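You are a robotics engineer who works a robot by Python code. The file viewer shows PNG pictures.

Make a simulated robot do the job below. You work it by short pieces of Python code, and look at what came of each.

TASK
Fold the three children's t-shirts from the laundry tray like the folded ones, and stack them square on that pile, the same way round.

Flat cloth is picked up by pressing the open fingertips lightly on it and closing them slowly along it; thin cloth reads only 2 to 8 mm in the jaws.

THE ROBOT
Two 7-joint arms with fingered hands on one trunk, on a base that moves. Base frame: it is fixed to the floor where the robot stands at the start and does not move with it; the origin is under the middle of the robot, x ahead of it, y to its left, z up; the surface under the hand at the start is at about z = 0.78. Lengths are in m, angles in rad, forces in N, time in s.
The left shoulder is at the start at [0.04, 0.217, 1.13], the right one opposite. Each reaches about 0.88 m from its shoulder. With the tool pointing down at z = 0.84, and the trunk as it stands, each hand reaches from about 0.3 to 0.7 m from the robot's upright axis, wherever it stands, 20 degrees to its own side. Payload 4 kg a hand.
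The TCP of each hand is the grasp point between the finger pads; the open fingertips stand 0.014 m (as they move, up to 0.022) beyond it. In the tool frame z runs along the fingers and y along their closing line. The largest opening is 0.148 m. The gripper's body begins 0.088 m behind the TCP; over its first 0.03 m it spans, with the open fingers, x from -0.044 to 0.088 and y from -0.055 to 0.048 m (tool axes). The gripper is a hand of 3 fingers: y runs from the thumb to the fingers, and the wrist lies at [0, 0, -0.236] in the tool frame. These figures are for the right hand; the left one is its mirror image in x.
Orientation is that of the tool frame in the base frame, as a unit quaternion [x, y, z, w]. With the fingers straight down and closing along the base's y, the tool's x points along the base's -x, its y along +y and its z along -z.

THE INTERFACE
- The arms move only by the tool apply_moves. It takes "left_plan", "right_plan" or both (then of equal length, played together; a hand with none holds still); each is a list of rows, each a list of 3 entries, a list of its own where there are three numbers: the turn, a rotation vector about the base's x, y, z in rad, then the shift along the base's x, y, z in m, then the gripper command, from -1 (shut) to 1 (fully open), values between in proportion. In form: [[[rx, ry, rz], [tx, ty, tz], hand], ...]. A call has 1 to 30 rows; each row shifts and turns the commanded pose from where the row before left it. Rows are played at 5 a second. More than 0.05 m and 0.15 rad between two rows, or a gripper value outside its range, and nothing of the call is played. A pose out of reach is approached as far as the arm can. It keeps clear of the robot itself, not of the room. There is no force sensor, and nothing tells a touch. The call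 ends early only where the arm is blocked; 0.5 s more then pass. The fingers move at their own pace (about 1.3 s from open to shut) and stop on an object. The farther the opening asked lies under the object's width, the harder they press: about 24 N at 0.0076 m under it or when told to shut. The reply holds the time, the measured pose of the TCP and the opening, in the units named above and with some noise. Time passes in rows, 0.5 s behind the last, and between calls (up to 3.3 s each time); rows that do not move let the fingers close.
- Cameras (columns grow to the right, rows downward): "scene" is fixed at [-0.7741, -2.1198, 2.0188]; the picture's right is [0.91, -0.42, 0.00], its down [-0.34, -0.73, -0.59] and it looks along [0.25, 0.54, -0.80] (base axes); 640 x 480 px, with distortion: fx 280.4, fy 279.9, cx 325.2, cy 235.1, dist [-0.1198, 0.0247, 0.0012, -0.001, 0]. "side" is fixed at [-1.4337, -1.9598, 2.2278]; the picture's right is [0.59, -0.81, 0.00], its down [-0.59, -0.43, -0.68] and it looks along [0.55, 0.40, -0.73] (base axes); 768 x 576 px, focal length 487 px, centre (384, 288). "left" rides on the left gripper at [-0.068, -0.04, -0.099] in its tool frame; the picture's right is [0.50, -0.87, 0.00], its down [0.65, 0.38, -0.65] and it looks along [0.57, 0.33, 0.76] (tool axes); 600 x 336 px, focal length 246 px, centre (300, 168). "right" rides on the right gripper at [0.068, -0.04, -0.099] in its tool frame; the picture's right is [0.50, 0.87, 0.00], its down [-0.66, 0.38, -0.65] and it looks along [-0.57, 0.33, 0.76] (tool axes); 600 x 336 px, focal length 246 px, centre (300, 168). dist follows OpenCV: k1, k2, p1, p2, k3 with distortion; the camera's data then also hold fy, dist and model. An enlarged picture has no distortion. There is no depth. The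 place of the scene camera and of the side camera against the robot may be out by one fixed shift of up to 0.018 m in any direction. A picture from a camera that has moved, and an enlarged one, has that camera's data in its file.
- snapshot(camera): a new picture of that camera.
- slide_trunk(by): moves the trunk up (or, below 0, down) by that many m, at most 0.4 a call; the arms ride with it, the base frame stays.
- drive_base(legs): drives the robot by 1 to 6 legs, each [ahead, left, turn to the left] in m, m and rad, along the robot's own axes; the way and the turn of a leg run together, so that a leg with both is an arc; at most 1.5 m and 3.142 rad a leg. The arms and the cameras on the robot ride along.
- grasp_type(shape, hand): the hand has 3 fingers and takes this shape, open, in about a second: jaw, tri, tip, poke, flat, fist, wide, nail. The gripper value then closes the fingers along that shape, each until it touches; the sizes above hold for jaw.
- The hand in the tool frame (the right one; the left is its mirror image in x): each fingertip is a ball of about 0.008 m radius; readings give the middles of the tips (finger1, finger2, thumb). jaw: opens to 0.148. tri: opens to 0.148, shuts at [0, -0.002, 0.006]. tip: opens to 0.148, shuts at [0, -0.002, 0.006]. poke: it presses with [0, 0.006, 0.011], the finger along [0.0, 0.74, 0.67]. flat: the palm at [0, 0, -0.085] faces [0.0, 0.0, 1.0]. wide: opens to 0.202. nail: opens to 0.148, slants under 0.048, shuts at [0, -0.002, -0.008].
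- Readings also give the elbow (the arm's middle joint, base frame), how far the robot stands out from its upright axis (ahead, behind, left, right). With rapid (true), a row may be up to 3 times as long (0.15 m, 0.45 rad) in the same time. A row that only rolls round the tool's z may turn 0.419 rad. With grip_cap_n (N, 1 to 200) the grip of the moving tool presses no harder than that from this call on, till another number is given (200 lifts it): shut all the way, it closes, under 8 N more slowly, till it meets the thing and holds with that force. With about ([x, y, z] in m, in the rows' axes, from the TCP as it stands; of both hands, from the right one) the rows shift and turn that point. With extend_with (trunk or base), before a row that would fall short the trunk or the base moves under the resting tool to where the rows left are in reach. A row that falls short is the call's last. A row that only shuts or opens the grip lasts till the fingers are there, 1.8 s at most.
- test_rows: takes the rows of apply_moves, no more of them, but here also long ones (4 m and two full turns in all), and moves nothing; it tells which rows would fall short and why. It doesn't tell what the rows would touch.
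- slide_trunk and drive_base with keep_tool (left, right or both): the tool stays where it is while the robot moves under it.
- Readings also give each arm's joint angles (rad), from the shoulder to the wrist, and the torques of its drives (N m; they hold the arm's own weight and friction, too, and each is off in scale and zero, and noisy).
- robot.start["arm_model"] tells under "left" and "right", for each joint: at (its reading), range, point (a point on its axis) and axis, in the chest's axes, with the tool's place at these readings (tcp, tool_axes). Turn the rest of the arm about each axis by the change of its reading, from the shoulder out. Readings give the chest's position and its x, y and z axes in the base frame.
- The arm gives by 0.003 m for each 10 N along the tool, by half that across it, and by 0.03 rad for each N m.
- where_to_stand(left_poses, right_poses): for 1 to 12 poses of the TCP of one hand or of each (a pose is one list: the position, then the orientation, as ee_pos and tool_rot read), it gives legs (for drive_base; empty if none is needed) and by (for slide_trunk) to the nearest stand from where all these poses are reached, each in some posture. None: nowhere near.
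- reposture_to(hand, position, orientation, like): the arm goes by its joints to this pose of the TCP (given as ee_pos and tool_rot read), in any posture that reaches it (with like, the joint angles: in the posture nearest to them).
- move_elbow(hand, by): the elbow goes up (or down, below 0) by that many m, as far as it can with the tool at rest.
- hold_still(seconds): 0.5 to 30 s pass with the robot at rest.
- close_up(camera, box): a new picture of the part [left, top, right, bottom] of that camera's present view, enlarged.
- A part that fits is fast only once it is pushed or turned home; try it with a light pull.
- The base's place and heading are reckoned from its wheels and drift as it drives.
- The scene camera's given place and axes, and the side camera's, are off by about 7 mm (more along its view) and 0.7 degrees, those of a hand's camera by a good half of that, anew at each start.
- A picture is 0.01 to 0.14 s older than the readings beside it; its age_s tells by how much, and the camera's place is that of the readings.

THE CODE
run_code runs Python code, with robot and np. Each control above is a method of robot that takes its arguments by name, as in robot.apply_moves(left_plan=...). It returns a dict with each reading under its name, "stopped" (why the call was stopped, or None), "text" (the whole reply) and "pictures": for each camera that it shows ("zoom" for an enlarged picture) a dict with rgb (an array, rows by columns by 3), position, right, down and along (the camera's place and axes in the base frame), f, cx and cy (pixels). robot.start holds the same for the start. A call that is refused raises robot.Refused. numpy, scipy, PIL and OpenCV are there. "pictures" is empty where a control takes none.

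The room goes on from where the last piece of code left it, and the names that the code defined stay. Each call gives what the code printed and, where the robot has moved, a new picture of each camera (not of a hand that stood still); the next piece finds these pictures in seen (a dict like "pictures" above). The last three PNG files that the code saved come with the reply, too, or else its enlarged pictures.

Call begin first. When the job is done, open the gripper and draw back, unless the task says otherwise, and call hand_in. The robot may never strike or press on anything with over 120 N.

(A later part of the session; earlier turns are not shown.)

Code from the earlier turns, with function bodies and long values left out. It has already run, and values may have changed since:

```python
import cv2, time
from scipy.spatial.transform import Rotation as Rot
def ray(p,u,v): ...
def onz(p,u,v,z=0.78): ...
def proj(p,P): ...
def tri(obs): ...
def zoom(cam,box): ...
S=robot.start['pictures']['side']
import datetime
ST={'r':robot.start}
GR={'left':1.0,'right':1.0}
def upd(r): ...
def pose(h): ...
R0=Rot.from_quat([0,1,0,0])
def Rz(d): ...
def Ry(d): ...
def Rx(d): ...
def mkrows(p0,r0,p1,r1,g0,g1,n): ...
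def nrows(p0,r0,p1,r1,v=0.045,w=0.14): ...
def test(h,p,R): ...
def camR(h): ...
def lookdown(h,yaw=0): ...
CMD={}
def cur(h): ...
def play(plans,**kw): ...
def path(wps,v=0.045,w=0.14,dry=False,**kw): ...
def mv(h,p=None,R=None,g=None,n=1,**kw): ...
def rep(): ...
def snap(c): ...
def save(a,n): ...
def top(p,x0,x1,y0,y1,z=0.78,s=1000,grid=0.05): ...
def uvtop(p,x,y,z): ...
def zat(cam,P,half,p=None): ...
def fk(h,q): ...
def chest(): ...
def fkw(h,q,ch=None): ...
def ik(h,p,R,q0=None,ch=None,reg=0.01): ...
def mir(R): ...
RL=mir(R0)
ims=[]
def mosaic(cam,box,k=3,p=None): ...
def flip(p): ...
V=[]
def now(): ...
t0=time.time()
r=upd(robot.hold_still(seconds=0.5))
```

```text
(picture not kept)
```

```python
t0=time.time()
LD={'right':lookdown('right',0)}; LD['left']=mir(LD['right'])
path([{'left':([0.45,-0.62,1.30],RL,None),'right':([0.48,-0.95,1.32],Rz(175)*R0,None)}])
upd(robot.slide_trunk(by=-0.14)); CMD.clear()
path([{'right':([0.48,-0.93,1.12],Rz(175)*R0,None)},{'right':([0.48,-1.08,0.93],None,None)},{'right':([0.48,-1.25,0.83],None,None)},{'right':([0.48,-1.27,0.815],None,0.3),'n':2},{'right':(None,None,0.6),'n':3},{'right':([0.48,-1.30,0.95],None,1)},{'right':([0.40,-1.40,1.05],Rz(90)*R0,1)}])
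mv('left',[0.52,-1.03,1.10],LD['left'])
rep()
def topshot(cam,x0,x1,y0,y1,z=0.785,k=2,s=1400,name='a.png',grid=0.05):
    p=snap(cam); uv=proj(p,[[x,y,z] for x in(x0,x1) for y in (y0,y1)])
    m=mosaic(cam,[*uv.min(0),*uv.max(0)],k,p); im=top(m,x0,x1,y0,y1,z,s,grid)
    if name: save(im,name)
    return m
m1=topshot('left',0.25,0.8,-1.4,-0.75)
print(time.time()-t0)
```

```text
t: 130.6
left_ee_pos: [0.4994, -0.9062, 1.1195]
left_tool_rot: [0.97, 0.0, -0.212, -0.121]
left_finger_gap: 0.202
left_shape: wide
left_fingertips: [[-0.0946, 0.0544, -0.0115], [0.0955, 0.0547, -0.0124], [0.0, -0.1092, -0.014]]
left_joint angles: [1.993, -0.147, -2.532, 0.468, -1.861, 2.873, 0.651]
left_joint torques: [19.76, 2.13, 1.16, -4.9, -0.15, 0.07, 0.03]
left_elbow: [0.33, -0.8641, 1.3031]
left hand out of reach, approached as far as the arm can: row 7 (row 7: joint 3, 6 at its end (1 is at the shoulder); short by 0.006 m and 0.017 rad)
right_ee_pos: [0.3992, -1.4018, 1.0498]
right_too
left [ 0.4994 -0.9062  1.1195] z [-0.41  0.23 -0.88] y [-0.05 -0.97 -0.23] gap 0.202 q [1.993, -0.147, -2.532, 0.468, -1.861, 2.873, 0.651] elb [0.33, -0.8641, 1.3031]
right [ 0.3992 -1.4018  1.0498] z [ 0. -0. -1.] y [-1. -0. -0.] gap 0.1479 q [2.009, 1.129, -1.805, 1.791, -2.068, 2.08, -0.063] elb [0.1554, -1.5418, 1.2503]
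t 130.6 base [-0.0505, -1.0065, -0.007] chest [-0.0447, -1.0074, 1.1775]
168.52211332321167
at 131 s; pictures: scene, right, left, side, a.png
```

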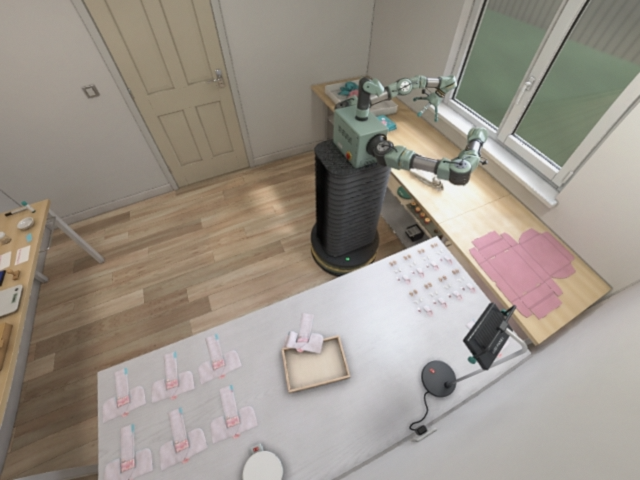

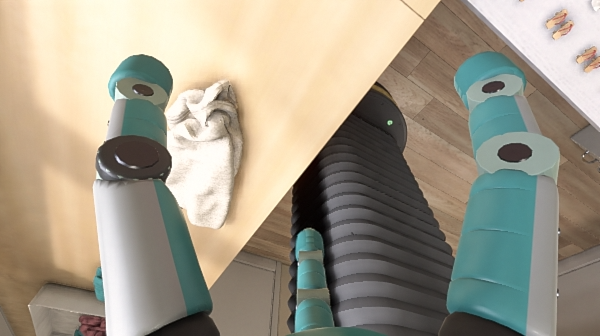

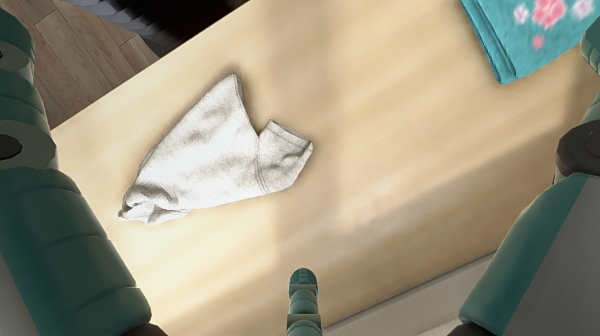

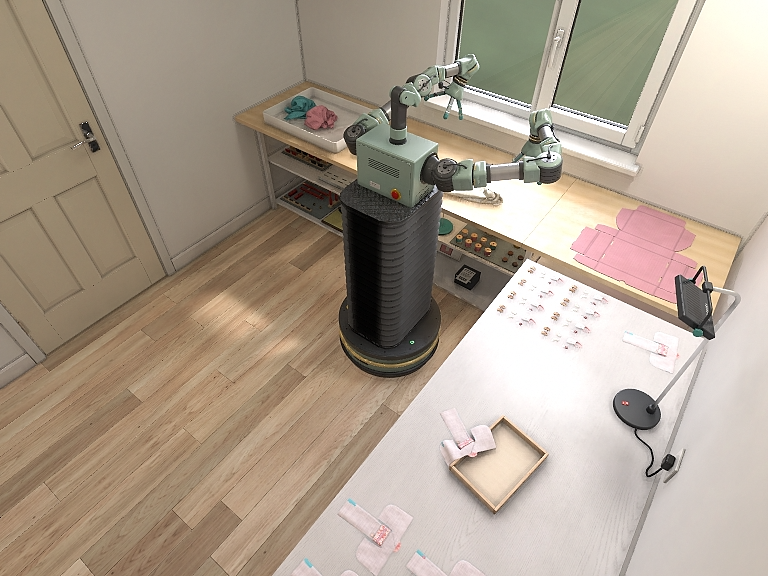

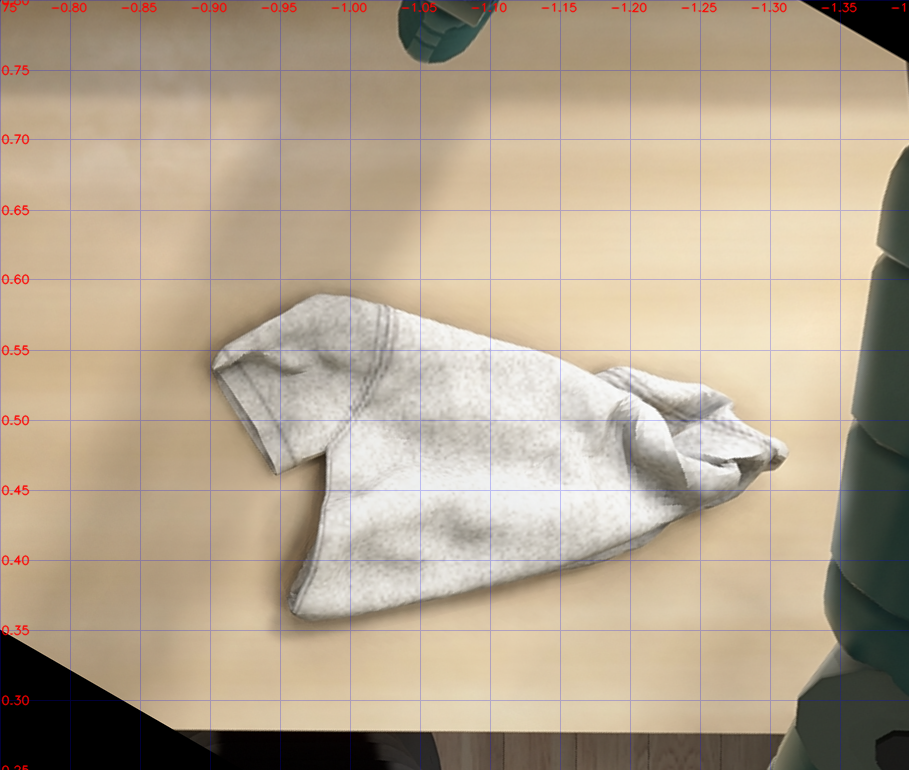

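```python
t0=time.time()
def play(plans,**kw):
    n=max(len(v) for v in plans.values()); r=None
    for i in range(0,n,30):
        r=upd(robot.apply_moves(**{h+'_plan':v[i:i+30] for h,v in plans.items()},**kw))
        bad=[l for l in r['text'].split('\n') if any(k in l for k in('short','blocked','out of reach','stopped'))]
        if r.get('stopped') or bad:
            print('!!',bad); CMD.clear(); return False
    return True
path([{'left':([0.42,-0.80,1.02],RL,None),'right':([0.42,-1.27,0.95],Rz(0)*R0,1)}])
m2=flip(zat('right',[0.49,-1.23,0.80],0.075)); save(m2,'a.png')
path([{'right':([0.45,-1.42,0.88],R0,-0.4)},{'right':([0.45,-1.42,0.804],R0,-0.4)}])
for z in [0.800,0.796,0.793,0.790,0.787]:
    mv('right',[0.45,-1.42,z]); r=ST['r']; print(z,r['right_ee_pos'],r['right_fingertips'],r['right_joint torques'][:4])
mv('right',[0.45,-1.42,0.90])
print(time.time()-t0)
```

```text
0.8 [0.4512, -1.4197, 0.7991] [[0.0254, 0.0151, 0.006], [-0.0249, 0.0144, 0.0062], [0.0002, -0.0299, 0.0057]] [12.54, 3.05, 6.49, 0.04]
0.796 [0.4502, -1.4198, 0.7958] [[0.0265, 0.0149, 0.0057], [-0.0262, 0.0144, 0.0064], [0.0002, -0.0299, 0.0057]] [12.93, 2.96, 5.96, -0.09]
0.793 [0.4502, -1.4198, 0.7957] [[0.0265, 0.0149, 0.0057], [-0.0262, 0.0144, 0.0064], [0.0002, -0.0299, 0.0057]] [10.92, 2.6, 5.63, -0.27]
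0.79 [0.4502, -1.4193, 0.7953] [[0.0258, 0.0155, 0.0048], [-0.0259, 0.0147, 0.005], [0.0002, -0.0299, 0.0057]] [8.95, 2.17, 3.82, -0.35]
0.787 [0.4503, -1.4194, 0.7953] [[0.0258, 0.0155, 0.0048], [-0.0273, 0.015, 0.0062], [0.0002, -0.0299, 0.0057]] [7.48, 1.75, 3.16, -0.68]
16.38295078277588
at 141 s; pictures: scene, right, left, side, a.png
```

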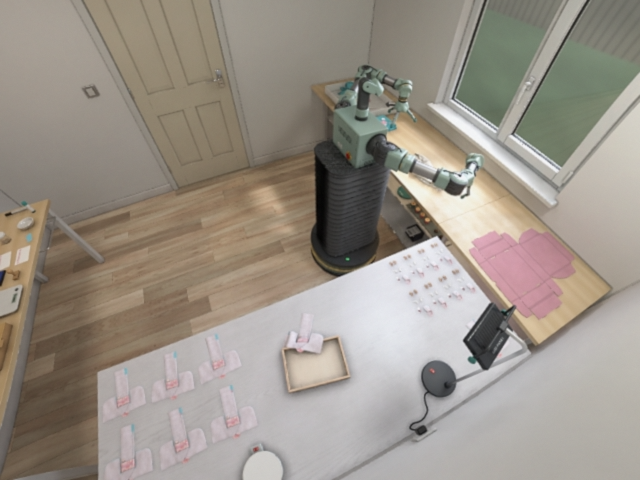

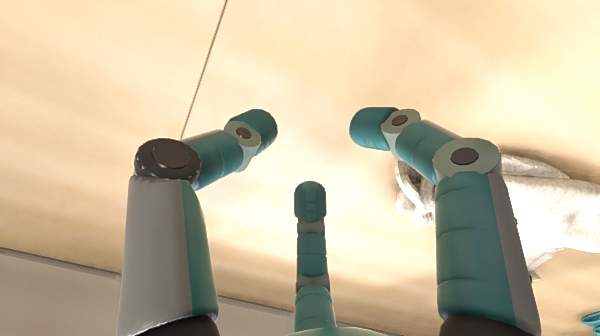

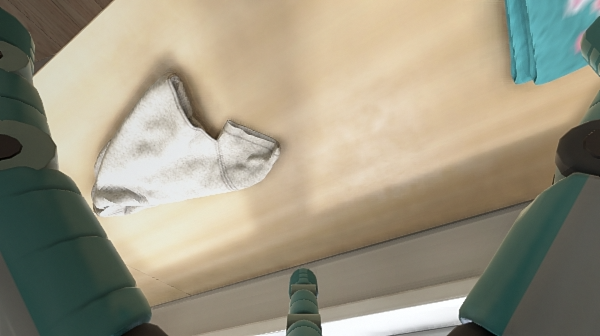

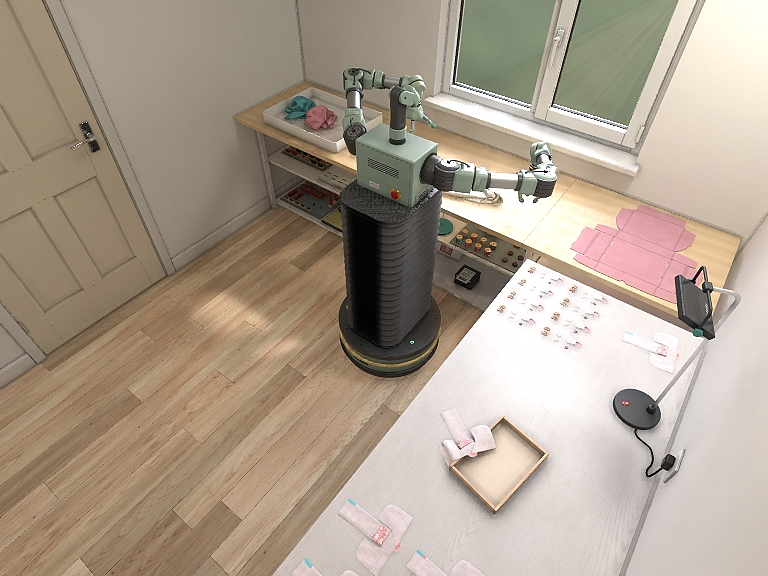

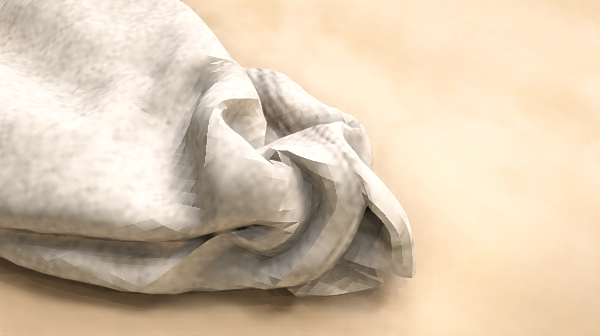

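```python
t0=time.time()
def shape(h,s):
    if ST['r'][h+'_shape']!=s: upd(robot.grasp_type(shape=s,hand=h)); GR[h]=1.0
def gaps(): return ST['r']['left_finger_gap'],ST['r']['right_finger_gap']
def pinch(T,hover=0.06,nclose=6):
    """T: hand -> (pos,R,g0)"""
    ok=path([{**{h:(np.array(p)+[0,0,hover],R,g) for h,(p,R,g) in T.items()},'n':4}])
    if not ok: return False
    ok=path([{**{h:(np.array(p)+[0,0,0.012],R,g) for h,(p,R,g) in T.items()},'v':0.03},
          {**{h:(p,R,g) for h,(p,R,g) in T.items()},'n':2},{**{h:(p,R,g) for h,(p,R,g) in T.items()},'n':1},
          {**{h:(p,R,-1) for h,(p,R,g) in T.items()},'n':nclose},{**{h:(p,R,-1) for h,(p,R,g) in T.items()},'n':1}])
    print('pinch',{h:(ST['r'][h+'_ee_pos'],ST['r'][h+'_finger_gap']) for h in T}); return ok
shape('left','jaw')
pinch({'left':([0.543,-0.928,0.796],RL,-0.35),'right':([0.473,-1.288,0.800],R0,-0.3)})
path([{'left':([0.52,-0.92,0.95],None,None),'right':([0.48,-1.24,0.95],None,None),'v':0.03},{'left':([0.46,-0.84,1.25],None,None),'right':([0.46,-1.20,1.25],None,None)}])
rep(); print(time.time()-t0)
save(zoom('scene',[370,60,530,180]),'a.png')
```

```text
pinch {'left': ([0.5411, -0.9244, 0.7959], 0.014), 'right': ([0.4712, -1.2876, 0.7994], 0.0149)}
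left [ 0.457  -0.8359  1.2512] z [ 0.01  0.01 -1.  ] y [-0.   -1.   -0.01] gap 0.0139 q [2.328, 0.442, -1.887, 1.281, -1.756, 2.257, 1.566] elb [0.245, -0.6598, 1.4085]
right [ 0.4562 -1.1979  1.2503] z [ 0.  0. -1.] y [-0.  1.  0.] gap 0.015 q [2.225, 0.492, -1.695, 1.272, -2.021, 2.464, 1.438] elb [0.2577, -1.372, 1.381]
t 152.0 base [-0.0505, -1.0065, -0.007] chest [-0.0447, -1.0061, 1.1795]
101.97604513168335
at 153 s; pictures: scene, right, left, side, a.png
```

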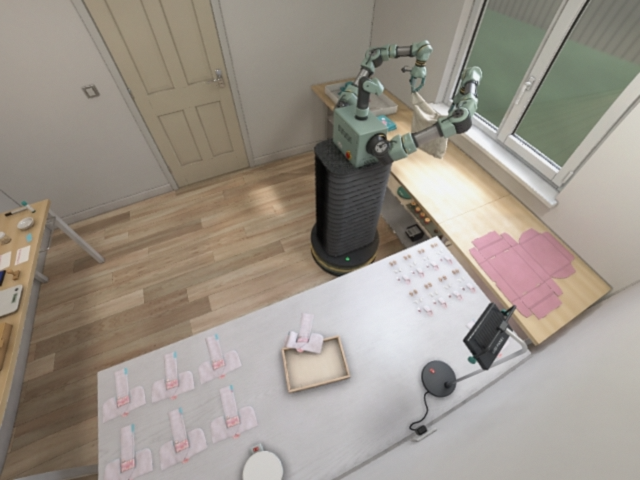

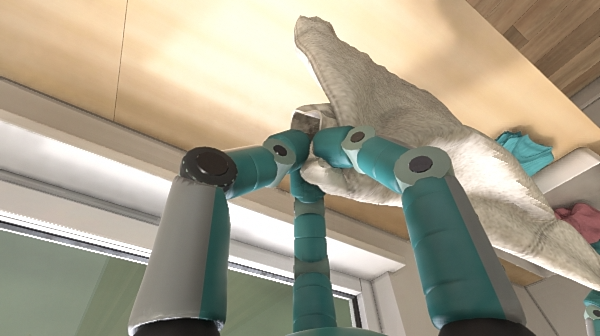

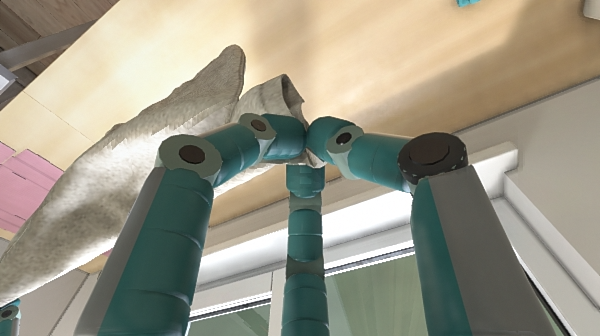

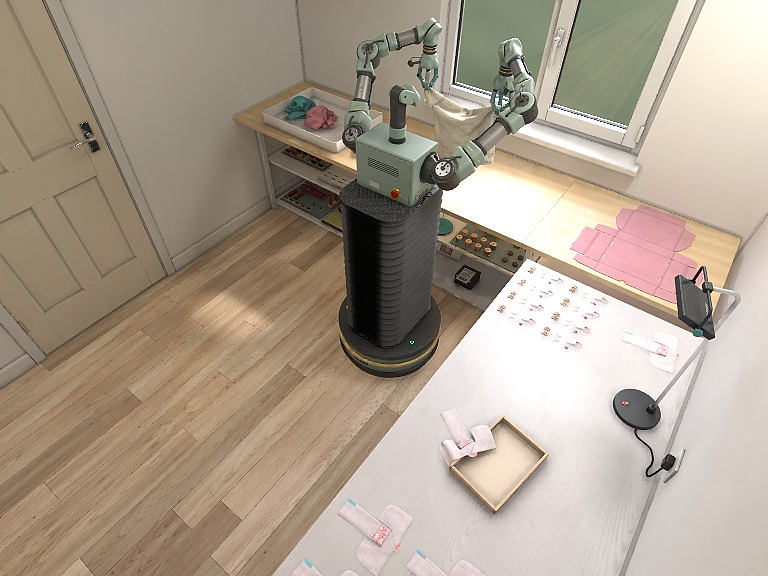

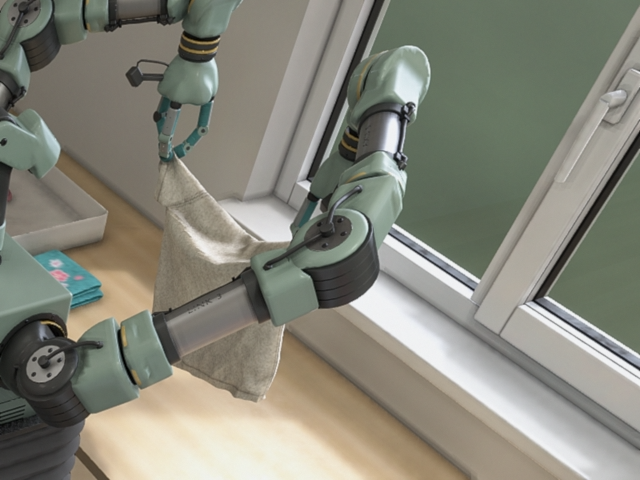

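```python
path([{'left':([0.46,-0.80,1.25],None,None),'right':([0.46,-1.24,1.25],None,None),'v':0.02}])
save(zoom('side',[400,60,540,180]),'a.png'); print(gaps())
```

```text
(0.0139, 0.0144)
at 155 s; pictures: scene, right, left, side, a.png
```

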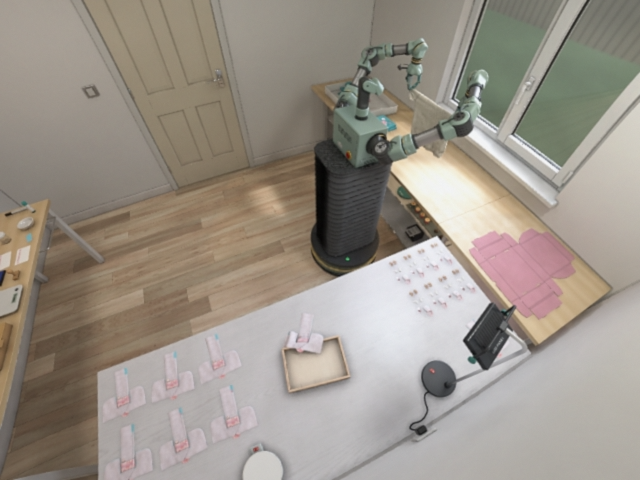

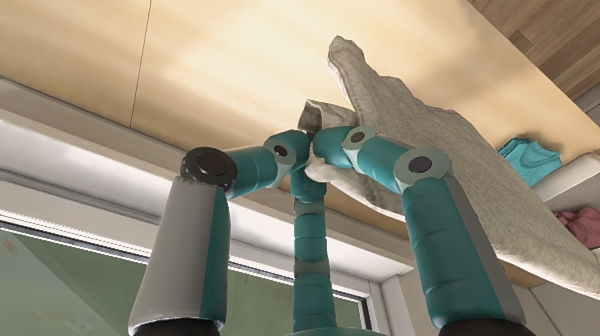

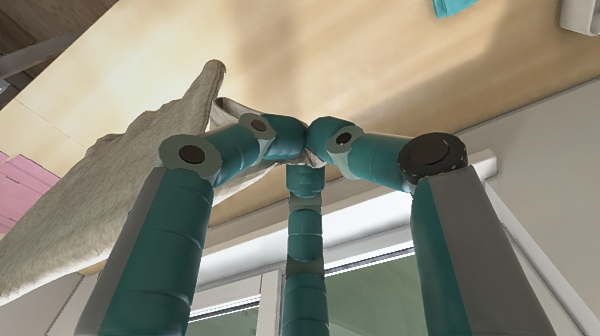

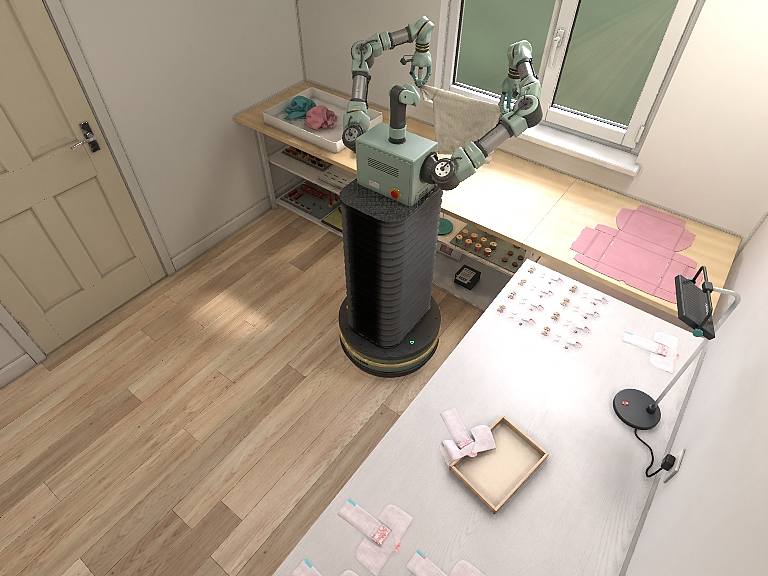

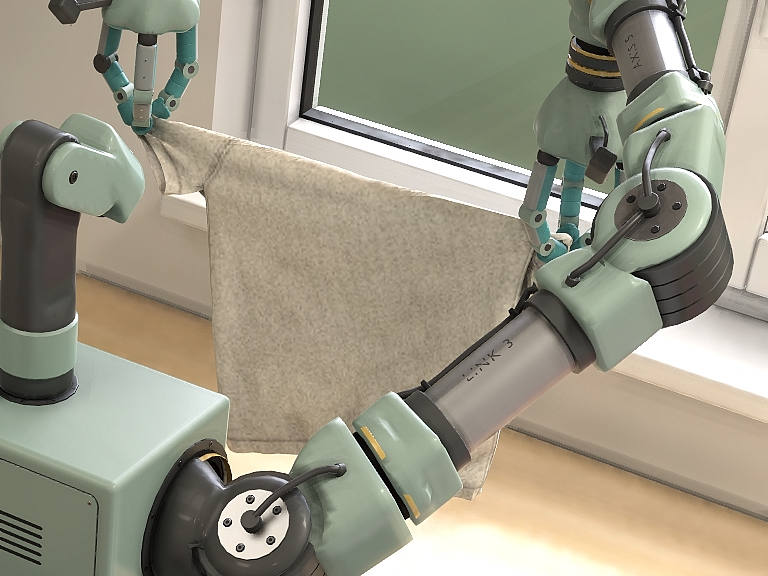

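```python
S0=robot.start['pictures']
print('sill',tri([(S0['side'],425,99),(S0['scene'],428,104)]),tri([(S0['side'],636,172),(S0['scene'],551,204)]))
print('sill hand', [onz(V[0],*uv,z=zz) for uv in [(0,700)] for zz in (0.95,)])
pl=seen['left']; pr=seen['right']
print('table back', onz(pr,130,143,0.781), onz(pr,0,104,0.781))
yc=-1.02
def both(x,z,hw,tilt=0,g=None,yc_=None,yaw=0,**k):
    y=yc if yc_ is None else yc_
    R=Ry(-tilt)*Rz(yaw)*R0
    return {'left':([x,y+hw,z],mir(R),g),'right':([x,y-hw,z],R,g),**k}
print(path([both(0.66,1.17,0.215,30),both(0.60,1.03,0.215,20),both(0.33,0.83,0.215,0)],dry=True))
```

```text
sill (array([ 0.823 , -0.5964,  0.9597]), array([0.0063, 0.0063])) (array([ 0.7423, -1.7665,  0.9952]), array([0.0035, 0.0035]))
sill hand [array([ 0.6048, -1.1255,  0.95  ])]
table back [ 0.9708 -1.4909  0.781 ] [ 1.0041 -1.7832  0.781 ]
every row is in reach
left fingertips at the last pose, as now bent (base frame): [[0.32, -0.804, 0.828], [0.335, -0.804, 0.827], [0.328, -0.791, 0.827]]
right fingertips at the last pose, as now bent (base frame): [[0.321, -1.23, 0.827], [0.336, -1.232, 0.828], [0.329, -1.243, 0.827]]
at 155 s; pictures: scene, side
```

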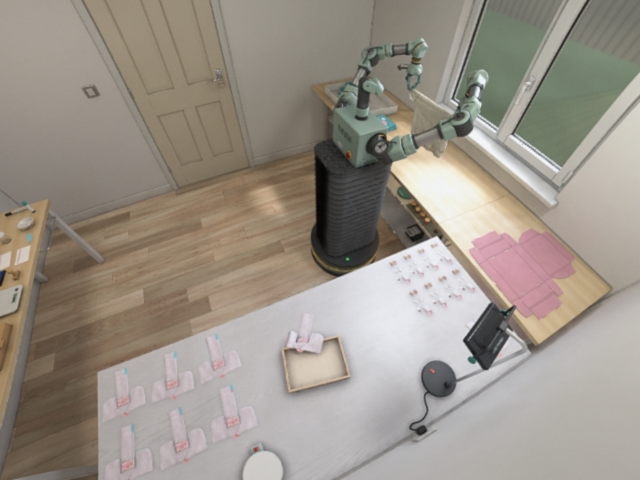

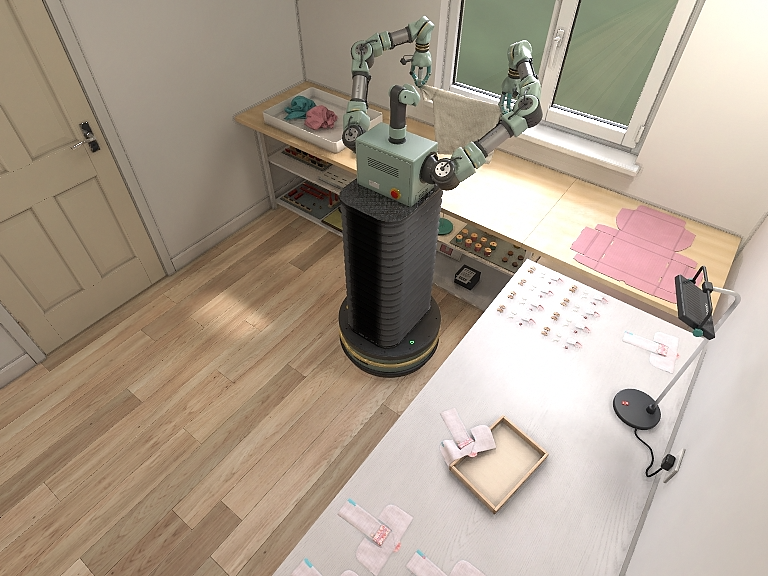

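```python
t0=time.time()
path([both(0.68,1.16,0.215,32),both(0.68,1.13,0.215,32,n=2),both(0.62,1.03,0.215,22,v=0.035),both(0.50,0.90,0.215,8,v=0.035),both(0.37,0.81,0.215,0,v=0.035),both(0.36,0.805,0.215,0,g=-0.2,n=3),both(0.36,0.805,0.225,0,g=-0.1,n=2),both(0.36,0.90,0.25,0,g=0.2)])
def vw(h,frac=0.4):
    R=Rot.from_rotvec((LD['right']*R0.inv()).as_rotvec()*frac)*R0
    return R if h=='right' else mir(R)
path([{'left':([0.42,-0.92,1.08],vw('left'),1),'right':([0.36,-1.40,1.0],R0,1)}])
shape('left','wide'); rep()
m1=topshot('left',0.25,0.8,-1.33,-0.72,s=1500)
print(time.time()-t0)
```

```text
left [ 0.4185 -0.9168  1.081 ] z [-0.24  0.14 -0.96] y [-0.02 -0.99 -0.14] gap 0.2004 q [1.976, 0.304, -1.827, 1.489, -1.752, 2.126, 1.967] elb [0.3237, -0.7086, 1.3227]
right [ 0.3568 -1.401   0.9981] z [-0.  0. -1.] y [0. 1. 0.] gap 0.1474 q [1.681, 1.257, -1.541, 1.993, -2.187, 2.068, 1.611] elb [0.1284, -1.5605, 1.2064]
t 166.4 base [-0.0505, -1.0065, -0.007] chest [-0.0434, -1.0076, 1.188]
124.81149816513062
at 166 s; pictures: scene, right, left, side, a.png
```

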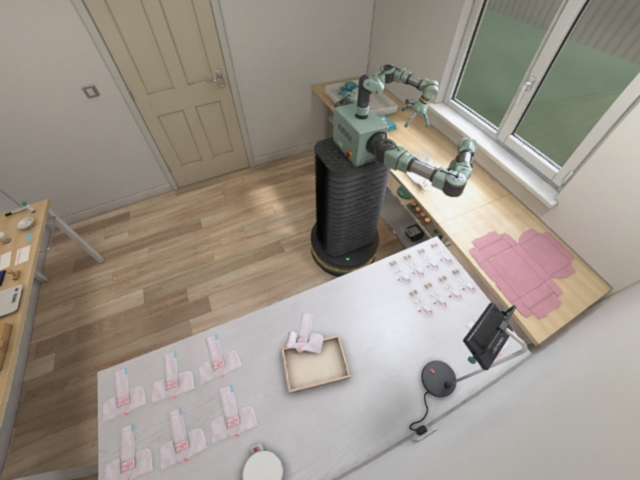

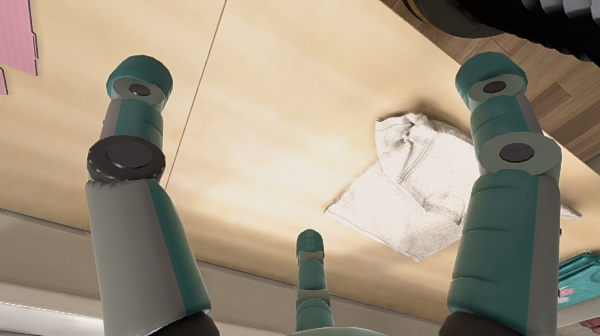

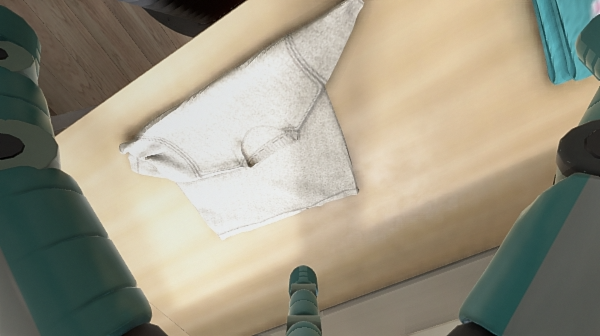

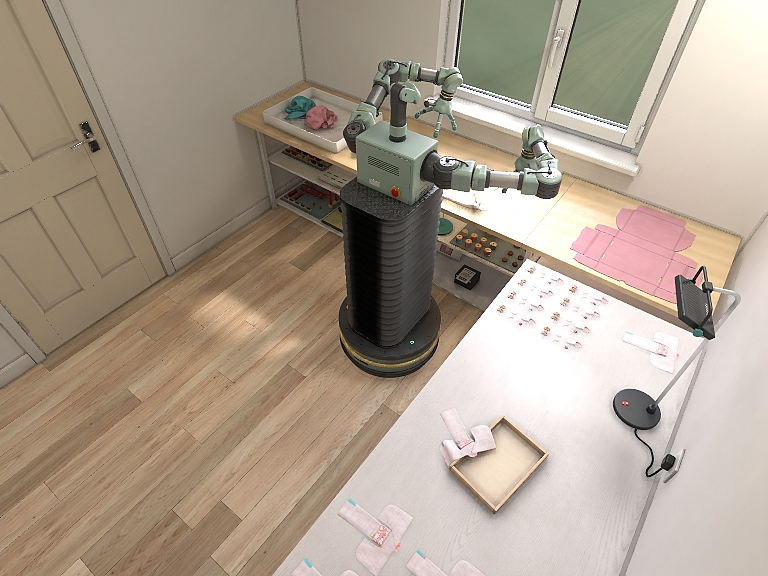

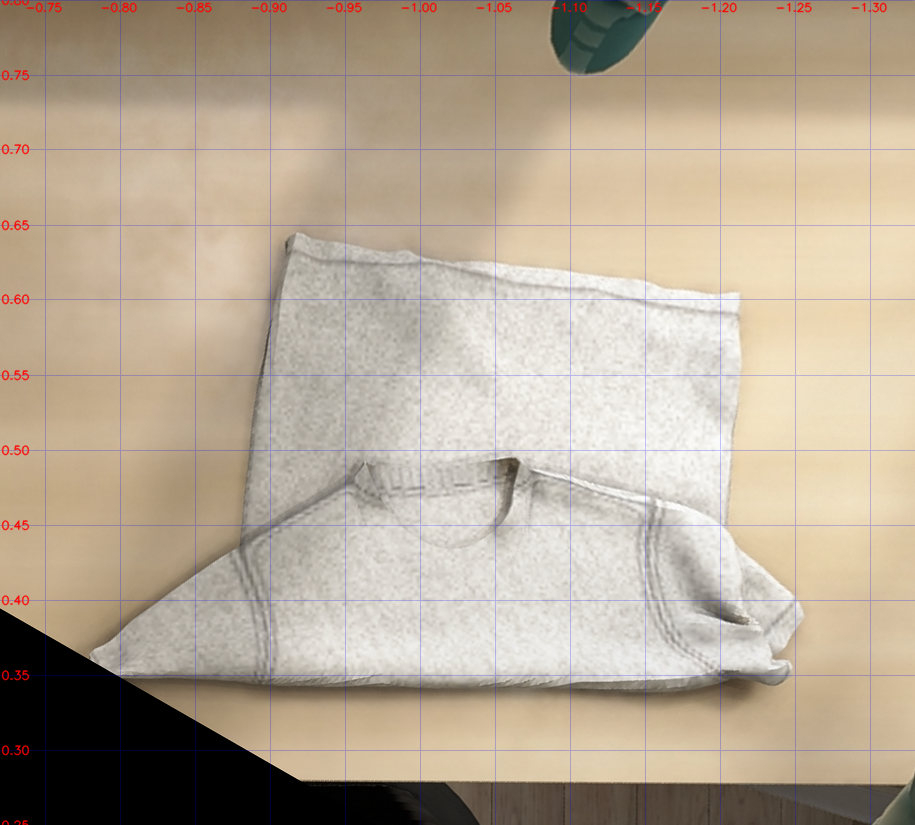

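```python
print('leg foot',onz(S,274,207,0), 'shelf edge at z .1,.15',onz(S,480,310,0.1),onz(S,480,310,0.15))
for cz in (1.18,1.12,1.06):
  ch=(np.array([-0.008,-1.007,cz]),np.eye(3))
  out=[]
  for x in (0.62,0.64,0.66,0.68,0.70):
    q,e1,e2=ik('right',np.array([x,-1.13,0.796]),R0,ch=ch); out.append((x,round(e1,3),round(np.degrees(e2),1),q[3].round(2)))
  print(cz,out)
save(zoom('side',[330,220,520,380]),'a.png')
```

```text
leg foot [0.438  0.4171 0.    ] shelf edge at z .1,.15 [ 0.3629 -1.3312  0.1   ] [ 0.3207 -1.3459  0.15  ]
1.18 [(0.62, np.float64(0.0), np.float64(0.0), np.float64(0.77)), (0.64, np.float64(0.0), np.float64(0.0), np.float64(0.5)), (0.66, np.float64(0.005), np.float64(1.7), np.float64(0.19)), (0.68, np.float64(0.014), np.float64(4.4), np.float64(0.19)), (0.7, np.float64(0.022), np.float64(7.1), np.float64(0.19))]
1.12 [(0.62, np.float64(0.0), np.float64(0.0), np.float64(0.89)), (0.64, np.float64(0.0), np.float64(0.0), np.float64(0.68)), (0.66, np.float64(0.0), np.float64(0.1), np.float64(0.23)), (0.68, np.float64(0.009), np.float64(2.9), np.float64(0.19)), (0.7, np.float64(0.017), np.float64(5.6), np.float64(0.19))]
1.06 [(0.62, np.float64(0.0), np.float64(0.0), np.float64(0.94)), (0.64, np.float64(0.0), np.float64(0.0), np.float64(0.75)), (0.66, np.float64(0.0), np.float64(0.0), np.float64(0.44)), (0.68, np.float64(0.006), np.float64(2.1), np.float64(0.19)), (0.7, np.float64(0.015), np.float64(4.9), np.float64(0.19))]
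at 166 s; pictures: a.png
```

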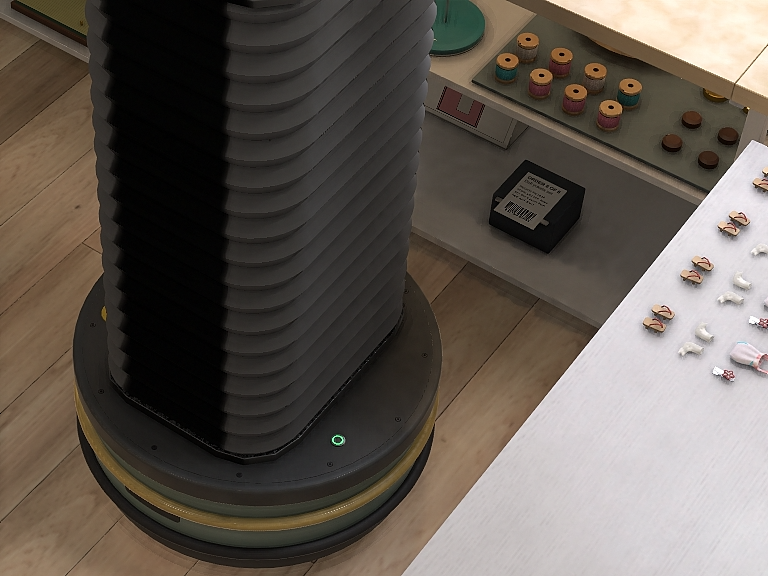

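```python
t0=time.time()
upd(robot.drive_base(legs=[[0.055,0,0]])); CMD.clear(); rep()
m1=topshot('left',0.25,0.8,-1.33,-0.72,s=1200,k=1.5)
```

```text
left [ 0.4714 -0.9165  1.0811] z [-0.24  0.14 -0.96] y [-0.02 -0.99 -0.14] gap 0.2004 q [1.976, 0.302, -1.827, 1.487, -1.752, 2.124, 1.967] elb [0.3799, -0.7116, 1.3233]
right [ 0.4107 -1.402   1.0002] z [ 0.  0. -1.] y [0.01 1.   0.  ] gap 0.1474 q [1.681, 1.257, -1.541, 1.993, -2.187, 2.068, 1.611] elb [0.183, -1.5606, 1.2072]
t 168.4 base [0.0059, -1.0044, -0.004] chest [0.0098, -1.0078, 1.1894]
at 168 s; pictures: scene, right, left, side, a.png
```

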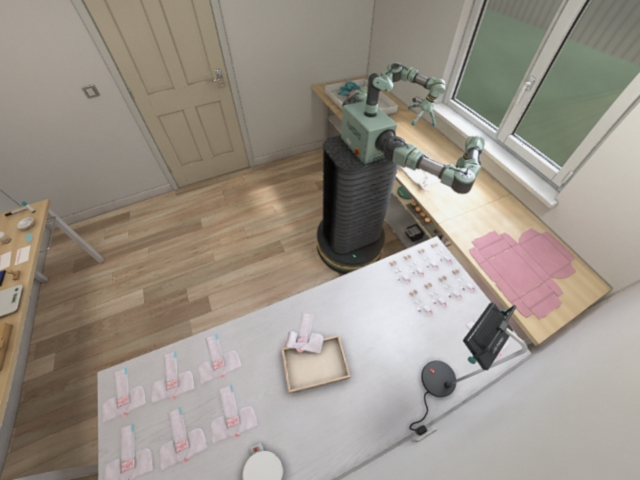

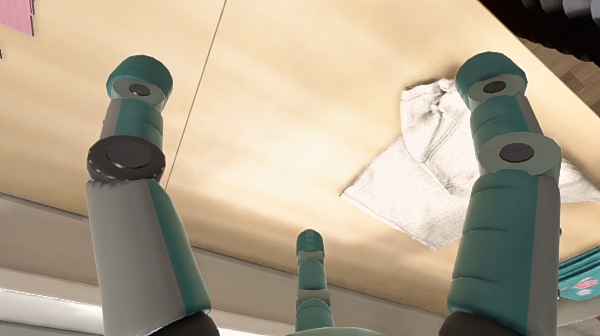

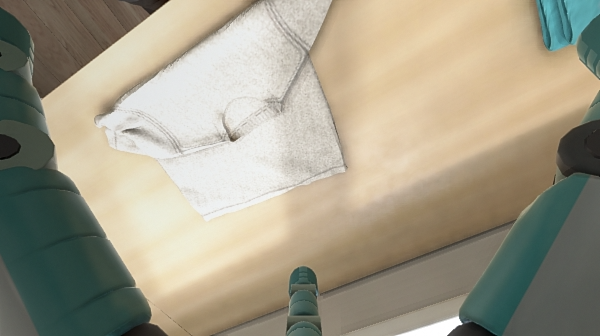

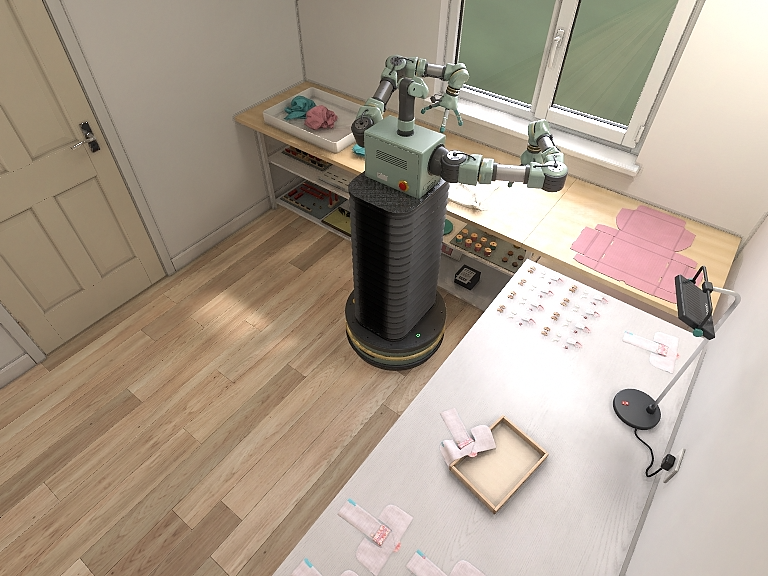

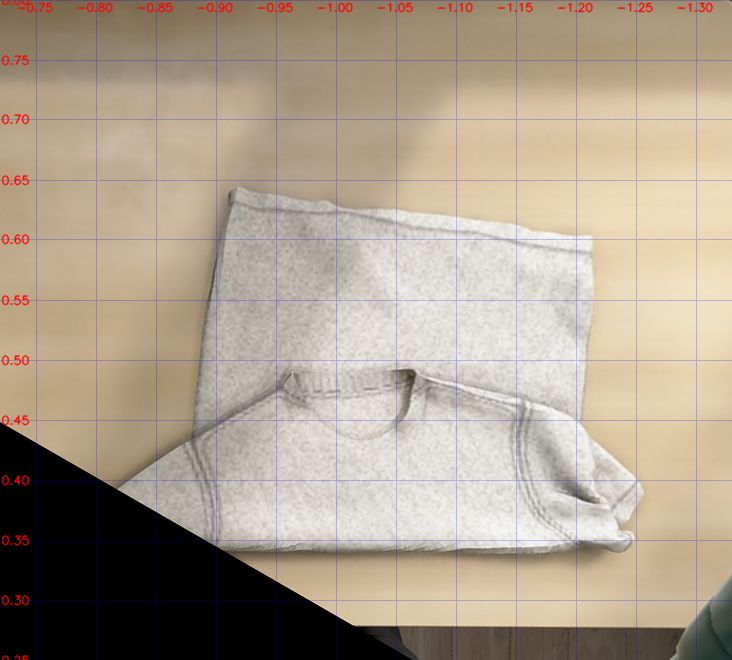

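```python
t0=time.time()
print('right cam corner',onz(seen['right'],340,195,0.785))
shape('left','jaw')
YL,YR=-120,0
def pair(cx,cy,z,yaw,hw,tl=0,tr=0,g=None,**k):
    d=Rz(yaw).apply([0,hw,0]); c=np.array([cx,cy,z])
    return {'left':(c+d,Ry(-tl)*Rz(yaw+YL)*RL,g),'right':(c-d,Ry(-tr)*Rz(yaw+YR)*R0,g),**k}
pinch({'left':([0.621,-0.929,0.7955],Rz(YL-7)*RL,-0.45),'right':([0.587,-1.197,0.7955],Rz(-7)*R0,-0.45)})
path([pair(0.58,-1.06,0.86,-7,0.135,v=0.03),pair(0.48,-1.02,1.05,0,0.135),pair(0.48,-1.0,1.28,0,0.135,10,10)])
rep()
print(path([pair(0.50,-0.95,1.28,45,0.135,5,20),pair(0.51,-0.85,1.26,90,0.135,0,30),pair(0.51,-0.90,1.12,90,0.135,0,20),pair(0.51,-1.2,0.81,90,0.135,0,0)],dry=True))
save(zoom('side',[400,60,540,180]),'a.png'); print(time.time()-t0)
```

```text
right cam corner [ 0.5983 -1.207   0.785 ]
pinch {'left': ([0.6193, -0.9267, 0.7949], 0.0176), 'right': ([0.5873, -1.1978, 0.798], 0.0187)}
left [ 0.4787 -0.8624  1.2812] z [ 0.17  0.   -0.99] y [-0.85  0.5  -0.15] gap 0.0167 q [2.452, 0.48, -1.852, 1.51, -1.667, 2.075, -0.248] elb [0.2703, -0.6469, 1.4372]
right [ 0.4791 -1.1344  1.2832] z [ 0.18 -0.   -0.98] y [ 0.  1. -0.] gap 0.0182 q [2.241, 0.45, -1.494, 1.484, -2.061, 2.41, 1.765] elb [0.3097, -1.3558, 1.3952]
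t 181.5 base [0.006, -1.0044, -0.004] chest [0.0114, -1.0065, 1.1809]
right hand would fall short: row 11, 12 (row 11: the arm would meet the robot's body; short by 0.027 m and 0.105 rad; another posture of the arm reaches the last pose; with extend_with the robot looks for a place from which the rows are in reach)
left fingertips at the last pose, as now bent (base frame): [[0.364, -1.198, 0.809], [0.378, -1.205, 0.81], [0.379, -1.19, 0.808]]
right fingertips at the last pose, as now bent (base frame): [[0.641, -1.209, 0.811], [0.642, -1.194, 0.811], [0.655, -1.201, 0.81]]
135.29977250099182
at 183 s; pictures: scene, right, left, side, a.png
```

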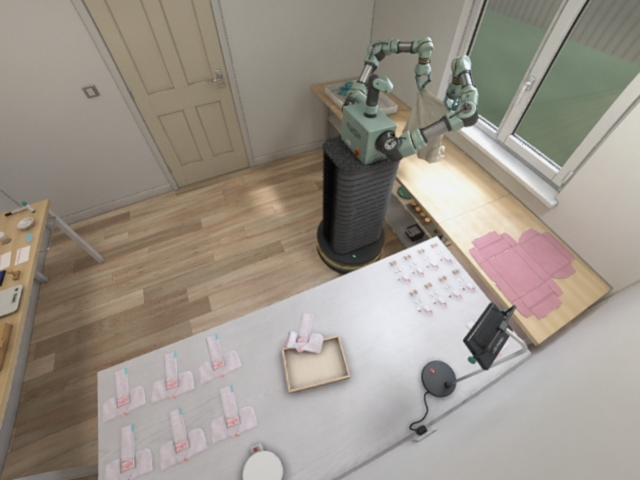

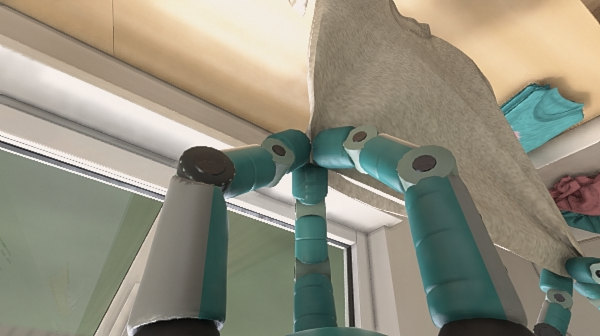

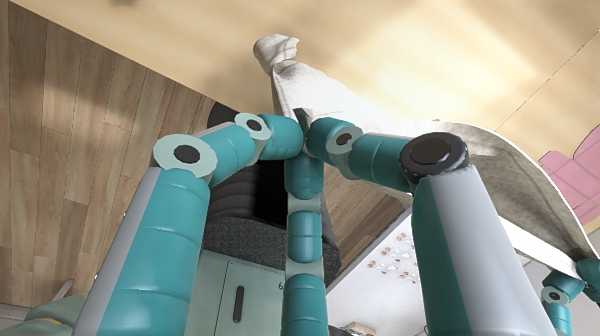

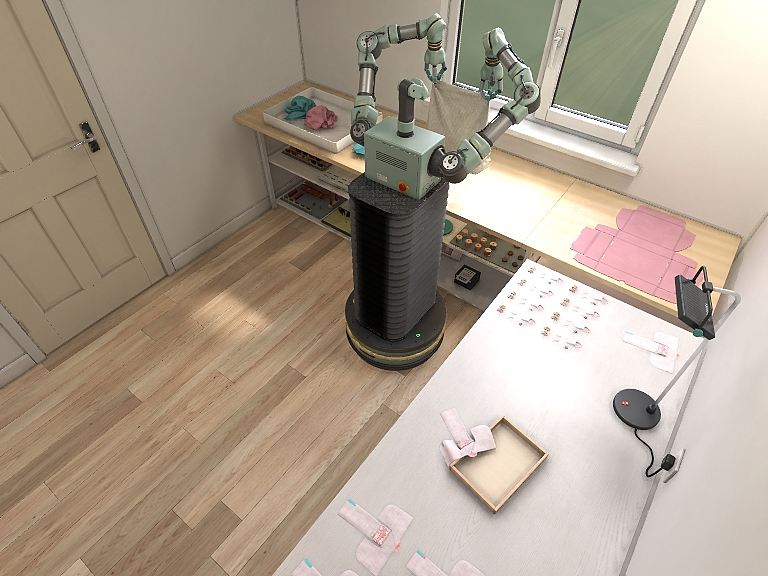

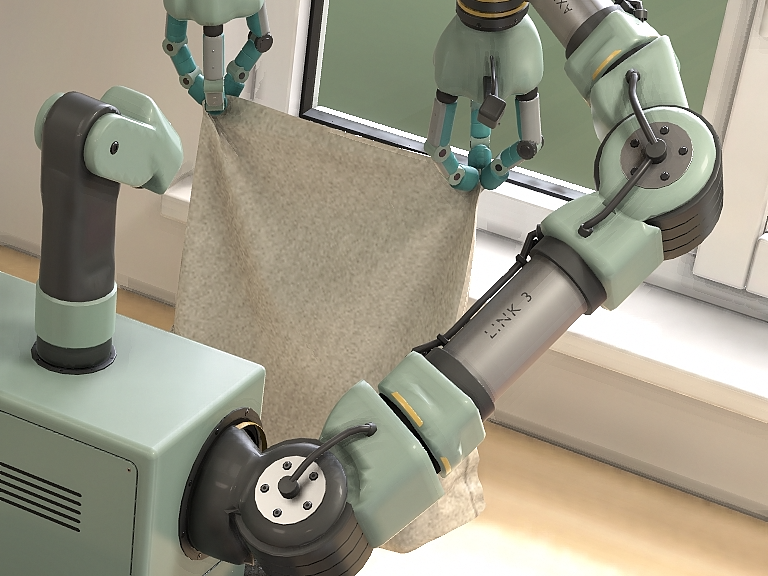

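```python
for y0,yaw,y1,tl in [(-0.93,90,-1.28,0),(-0.90,85,-1.26,5),(-0.88,80,-1.26,5),(-0.96,90,-1.30,0)]:
    print(y0,yaw,path([pair(0.50,-0.98,1.28,45,0.135,5,20),pair(0.51,y0,1.25,yaw,0.135,tl,27),pair(0.51,y0-0.06,1.10,90,0.135,0,15),pair(0.51,y1,0.81,90,0.135,0,0)],dry=True).split('left fingertips')[0])
```

```text
-0.93 90 left hand would fall short: row 25, 26 (row 25: joint 2 at its end (1 is at the shoulder); short by 0.007 m and 0.0 rad; no clear posture reaches the last pose from here; it does with the base -0.071 m ahead and -0.071 to the left; it does with the tool turned by [-0.244, -0.07, 0.0] rad about the base axes; with extend_with the robot looks for a place from which the rows are in reach)

-0.9 85 left hand would fall short: row 26 (row 26: joint 2 at its end (1 is at the shoulder); short by 0.02 m and 0.0 rad; no clear posture reaches the last pose from here; it does with the base -0.071 m ahead and -0.071 to the left; it does with the tool turned by [-0.14, -0.227, 0.0] rad about the base axes; with extend_with the robot looks for a place from which the rows are in reach)

-0.88 80 left hand would fall short: row 25 (row 25: joint 2 at its end (1 is at the shoulder); short by 0.02 m and 0.0 rad; no clear posture reaches the last pose from here; it does with the base -0.071 m ahead and -0.071 to the left; it does with the tool turned by [-0.14, -0.227, 0.0] rad about the base axes; with extend_with the robot looks for a place from which the rows are in reach)
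right hand would fall short: row 11 (row 11: the arm would meet the robot's body; short by 0.006 m and 0.017 rad; another posture of the arm reaches the last pose; with extend_with the robot looks for a place from which the rows are in reach)

-0.96 90 left hand would fall short: row 24, 25 (row 24: joint 2 at its end (1 is at the shoulder); short by 0.033 m and 0.0 rad; no clear posture reaches the last pose from here; it does with the base 0.0 m ahead and -0.1 to the left; it does with the tool turned by [-0.244, -0.07, 0.0] rad about the base axes; with extend_with the robot looks for a place from which the rows are in reach)
at 185 s; pictures: scene, side
```

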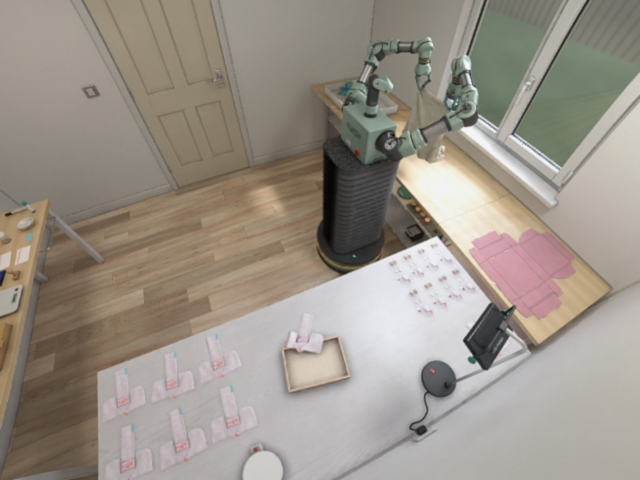

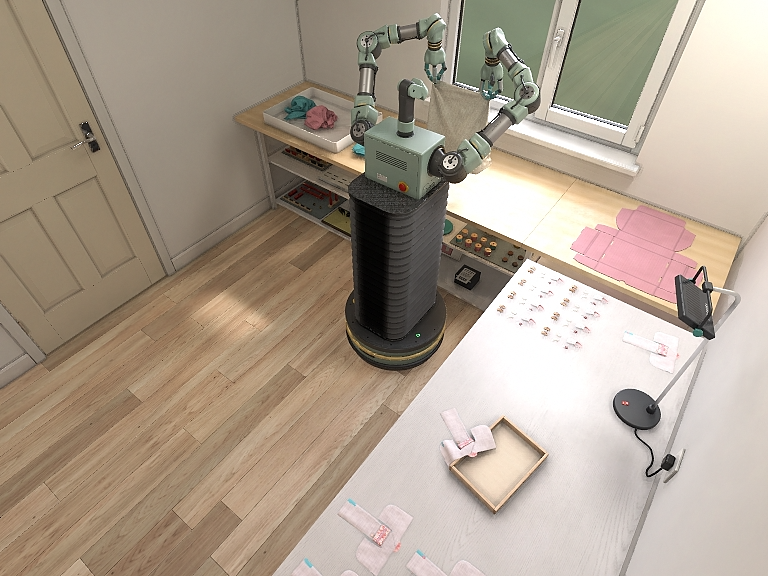

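```python
t0=time.time()
def pair(cx,cy,z,yaw,hw,tl=0,tr=0,g=None,sl=0,sr=0,**k):
    d=Rz(yaw).apply([0,hw,0]); c=np.array([cx,cy,z])
    return {'left':(c+d,Rx(sl)*Ry(-tl)*Rz(yaw+YL)*RL,g),'right':(c-d,Rx(sr)*Ry(-tr)*Rz(yaw+YR)*R0,g),**k}
W=[pair(0.50,-0.98,1.28,45,0.135,5,20),pair(0.51,-0.91,1.25,87,0.135,3,27),pair(0.51,-0.97,1.12,90,0.135,0,17,sl=-8),pair(0.51,-1.15,0.92,90,0.135,0,8,sl=-20),pair(0.51,-1.31,0.815,90,0.135,3,0,sl=-32)]
txt=path(W,dry=True); print(txt.split('left fingertips')[0])
if 'short' not in txt:
    path(W[:2]+[dict(W[1],n=3)]); path(W[2:]+[pair(0.51,-1.315,0.815,90,0.135,3,0,sl=-32,g=-0.3,n=4),pair(0.51,-1.31,0.90,90,0.15,3,0,sl=-32,g=0)],v=0.035)
    path([{'left':([0.42,-1.0,1.05],Rz(-40)*RL,1),'right':([0.55,-1.42,1.0],Rz(40)*R0,1)},{'left':([0.42,-0.97,1.10],vw('left'),1),'right':([0.42,-1.45,1.0],R0,1)}])
    shape('left','wide'); rep()
    m1=topshot('left',0.22,0.8,-1.38,-0.75,s=1400)
print(time.time()-t0)
```

```text
every row is in reach

left [ 0.4184 -0.9697  1.101 ] z [-0.24  0.14 -0.96] y [-0.02 -0.99 -0.14] gap 0.202 q [2.105, 0.211, -1.861, 1.597, -1.511, 1.986, 2.176] elb [0.3633, -0.7452, 1.3585]
right [ 0.42   -1.4506  1.0026] z [ 0. -0. -1.] y [-0.  1. -0.] gap 0.147 q [1.848, 1.304, -1.714, 1.864, -2.161, 2.051, 1.435] elb [0.1655, -1.5678, 1.2111]
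t 201.7 base [0.006, -1.0044, -0.004] chest [0.0102, -1.0082, 1.1795]
187.34887742996216
at 202 s; pictures: scene, right, left, side, a.png
```

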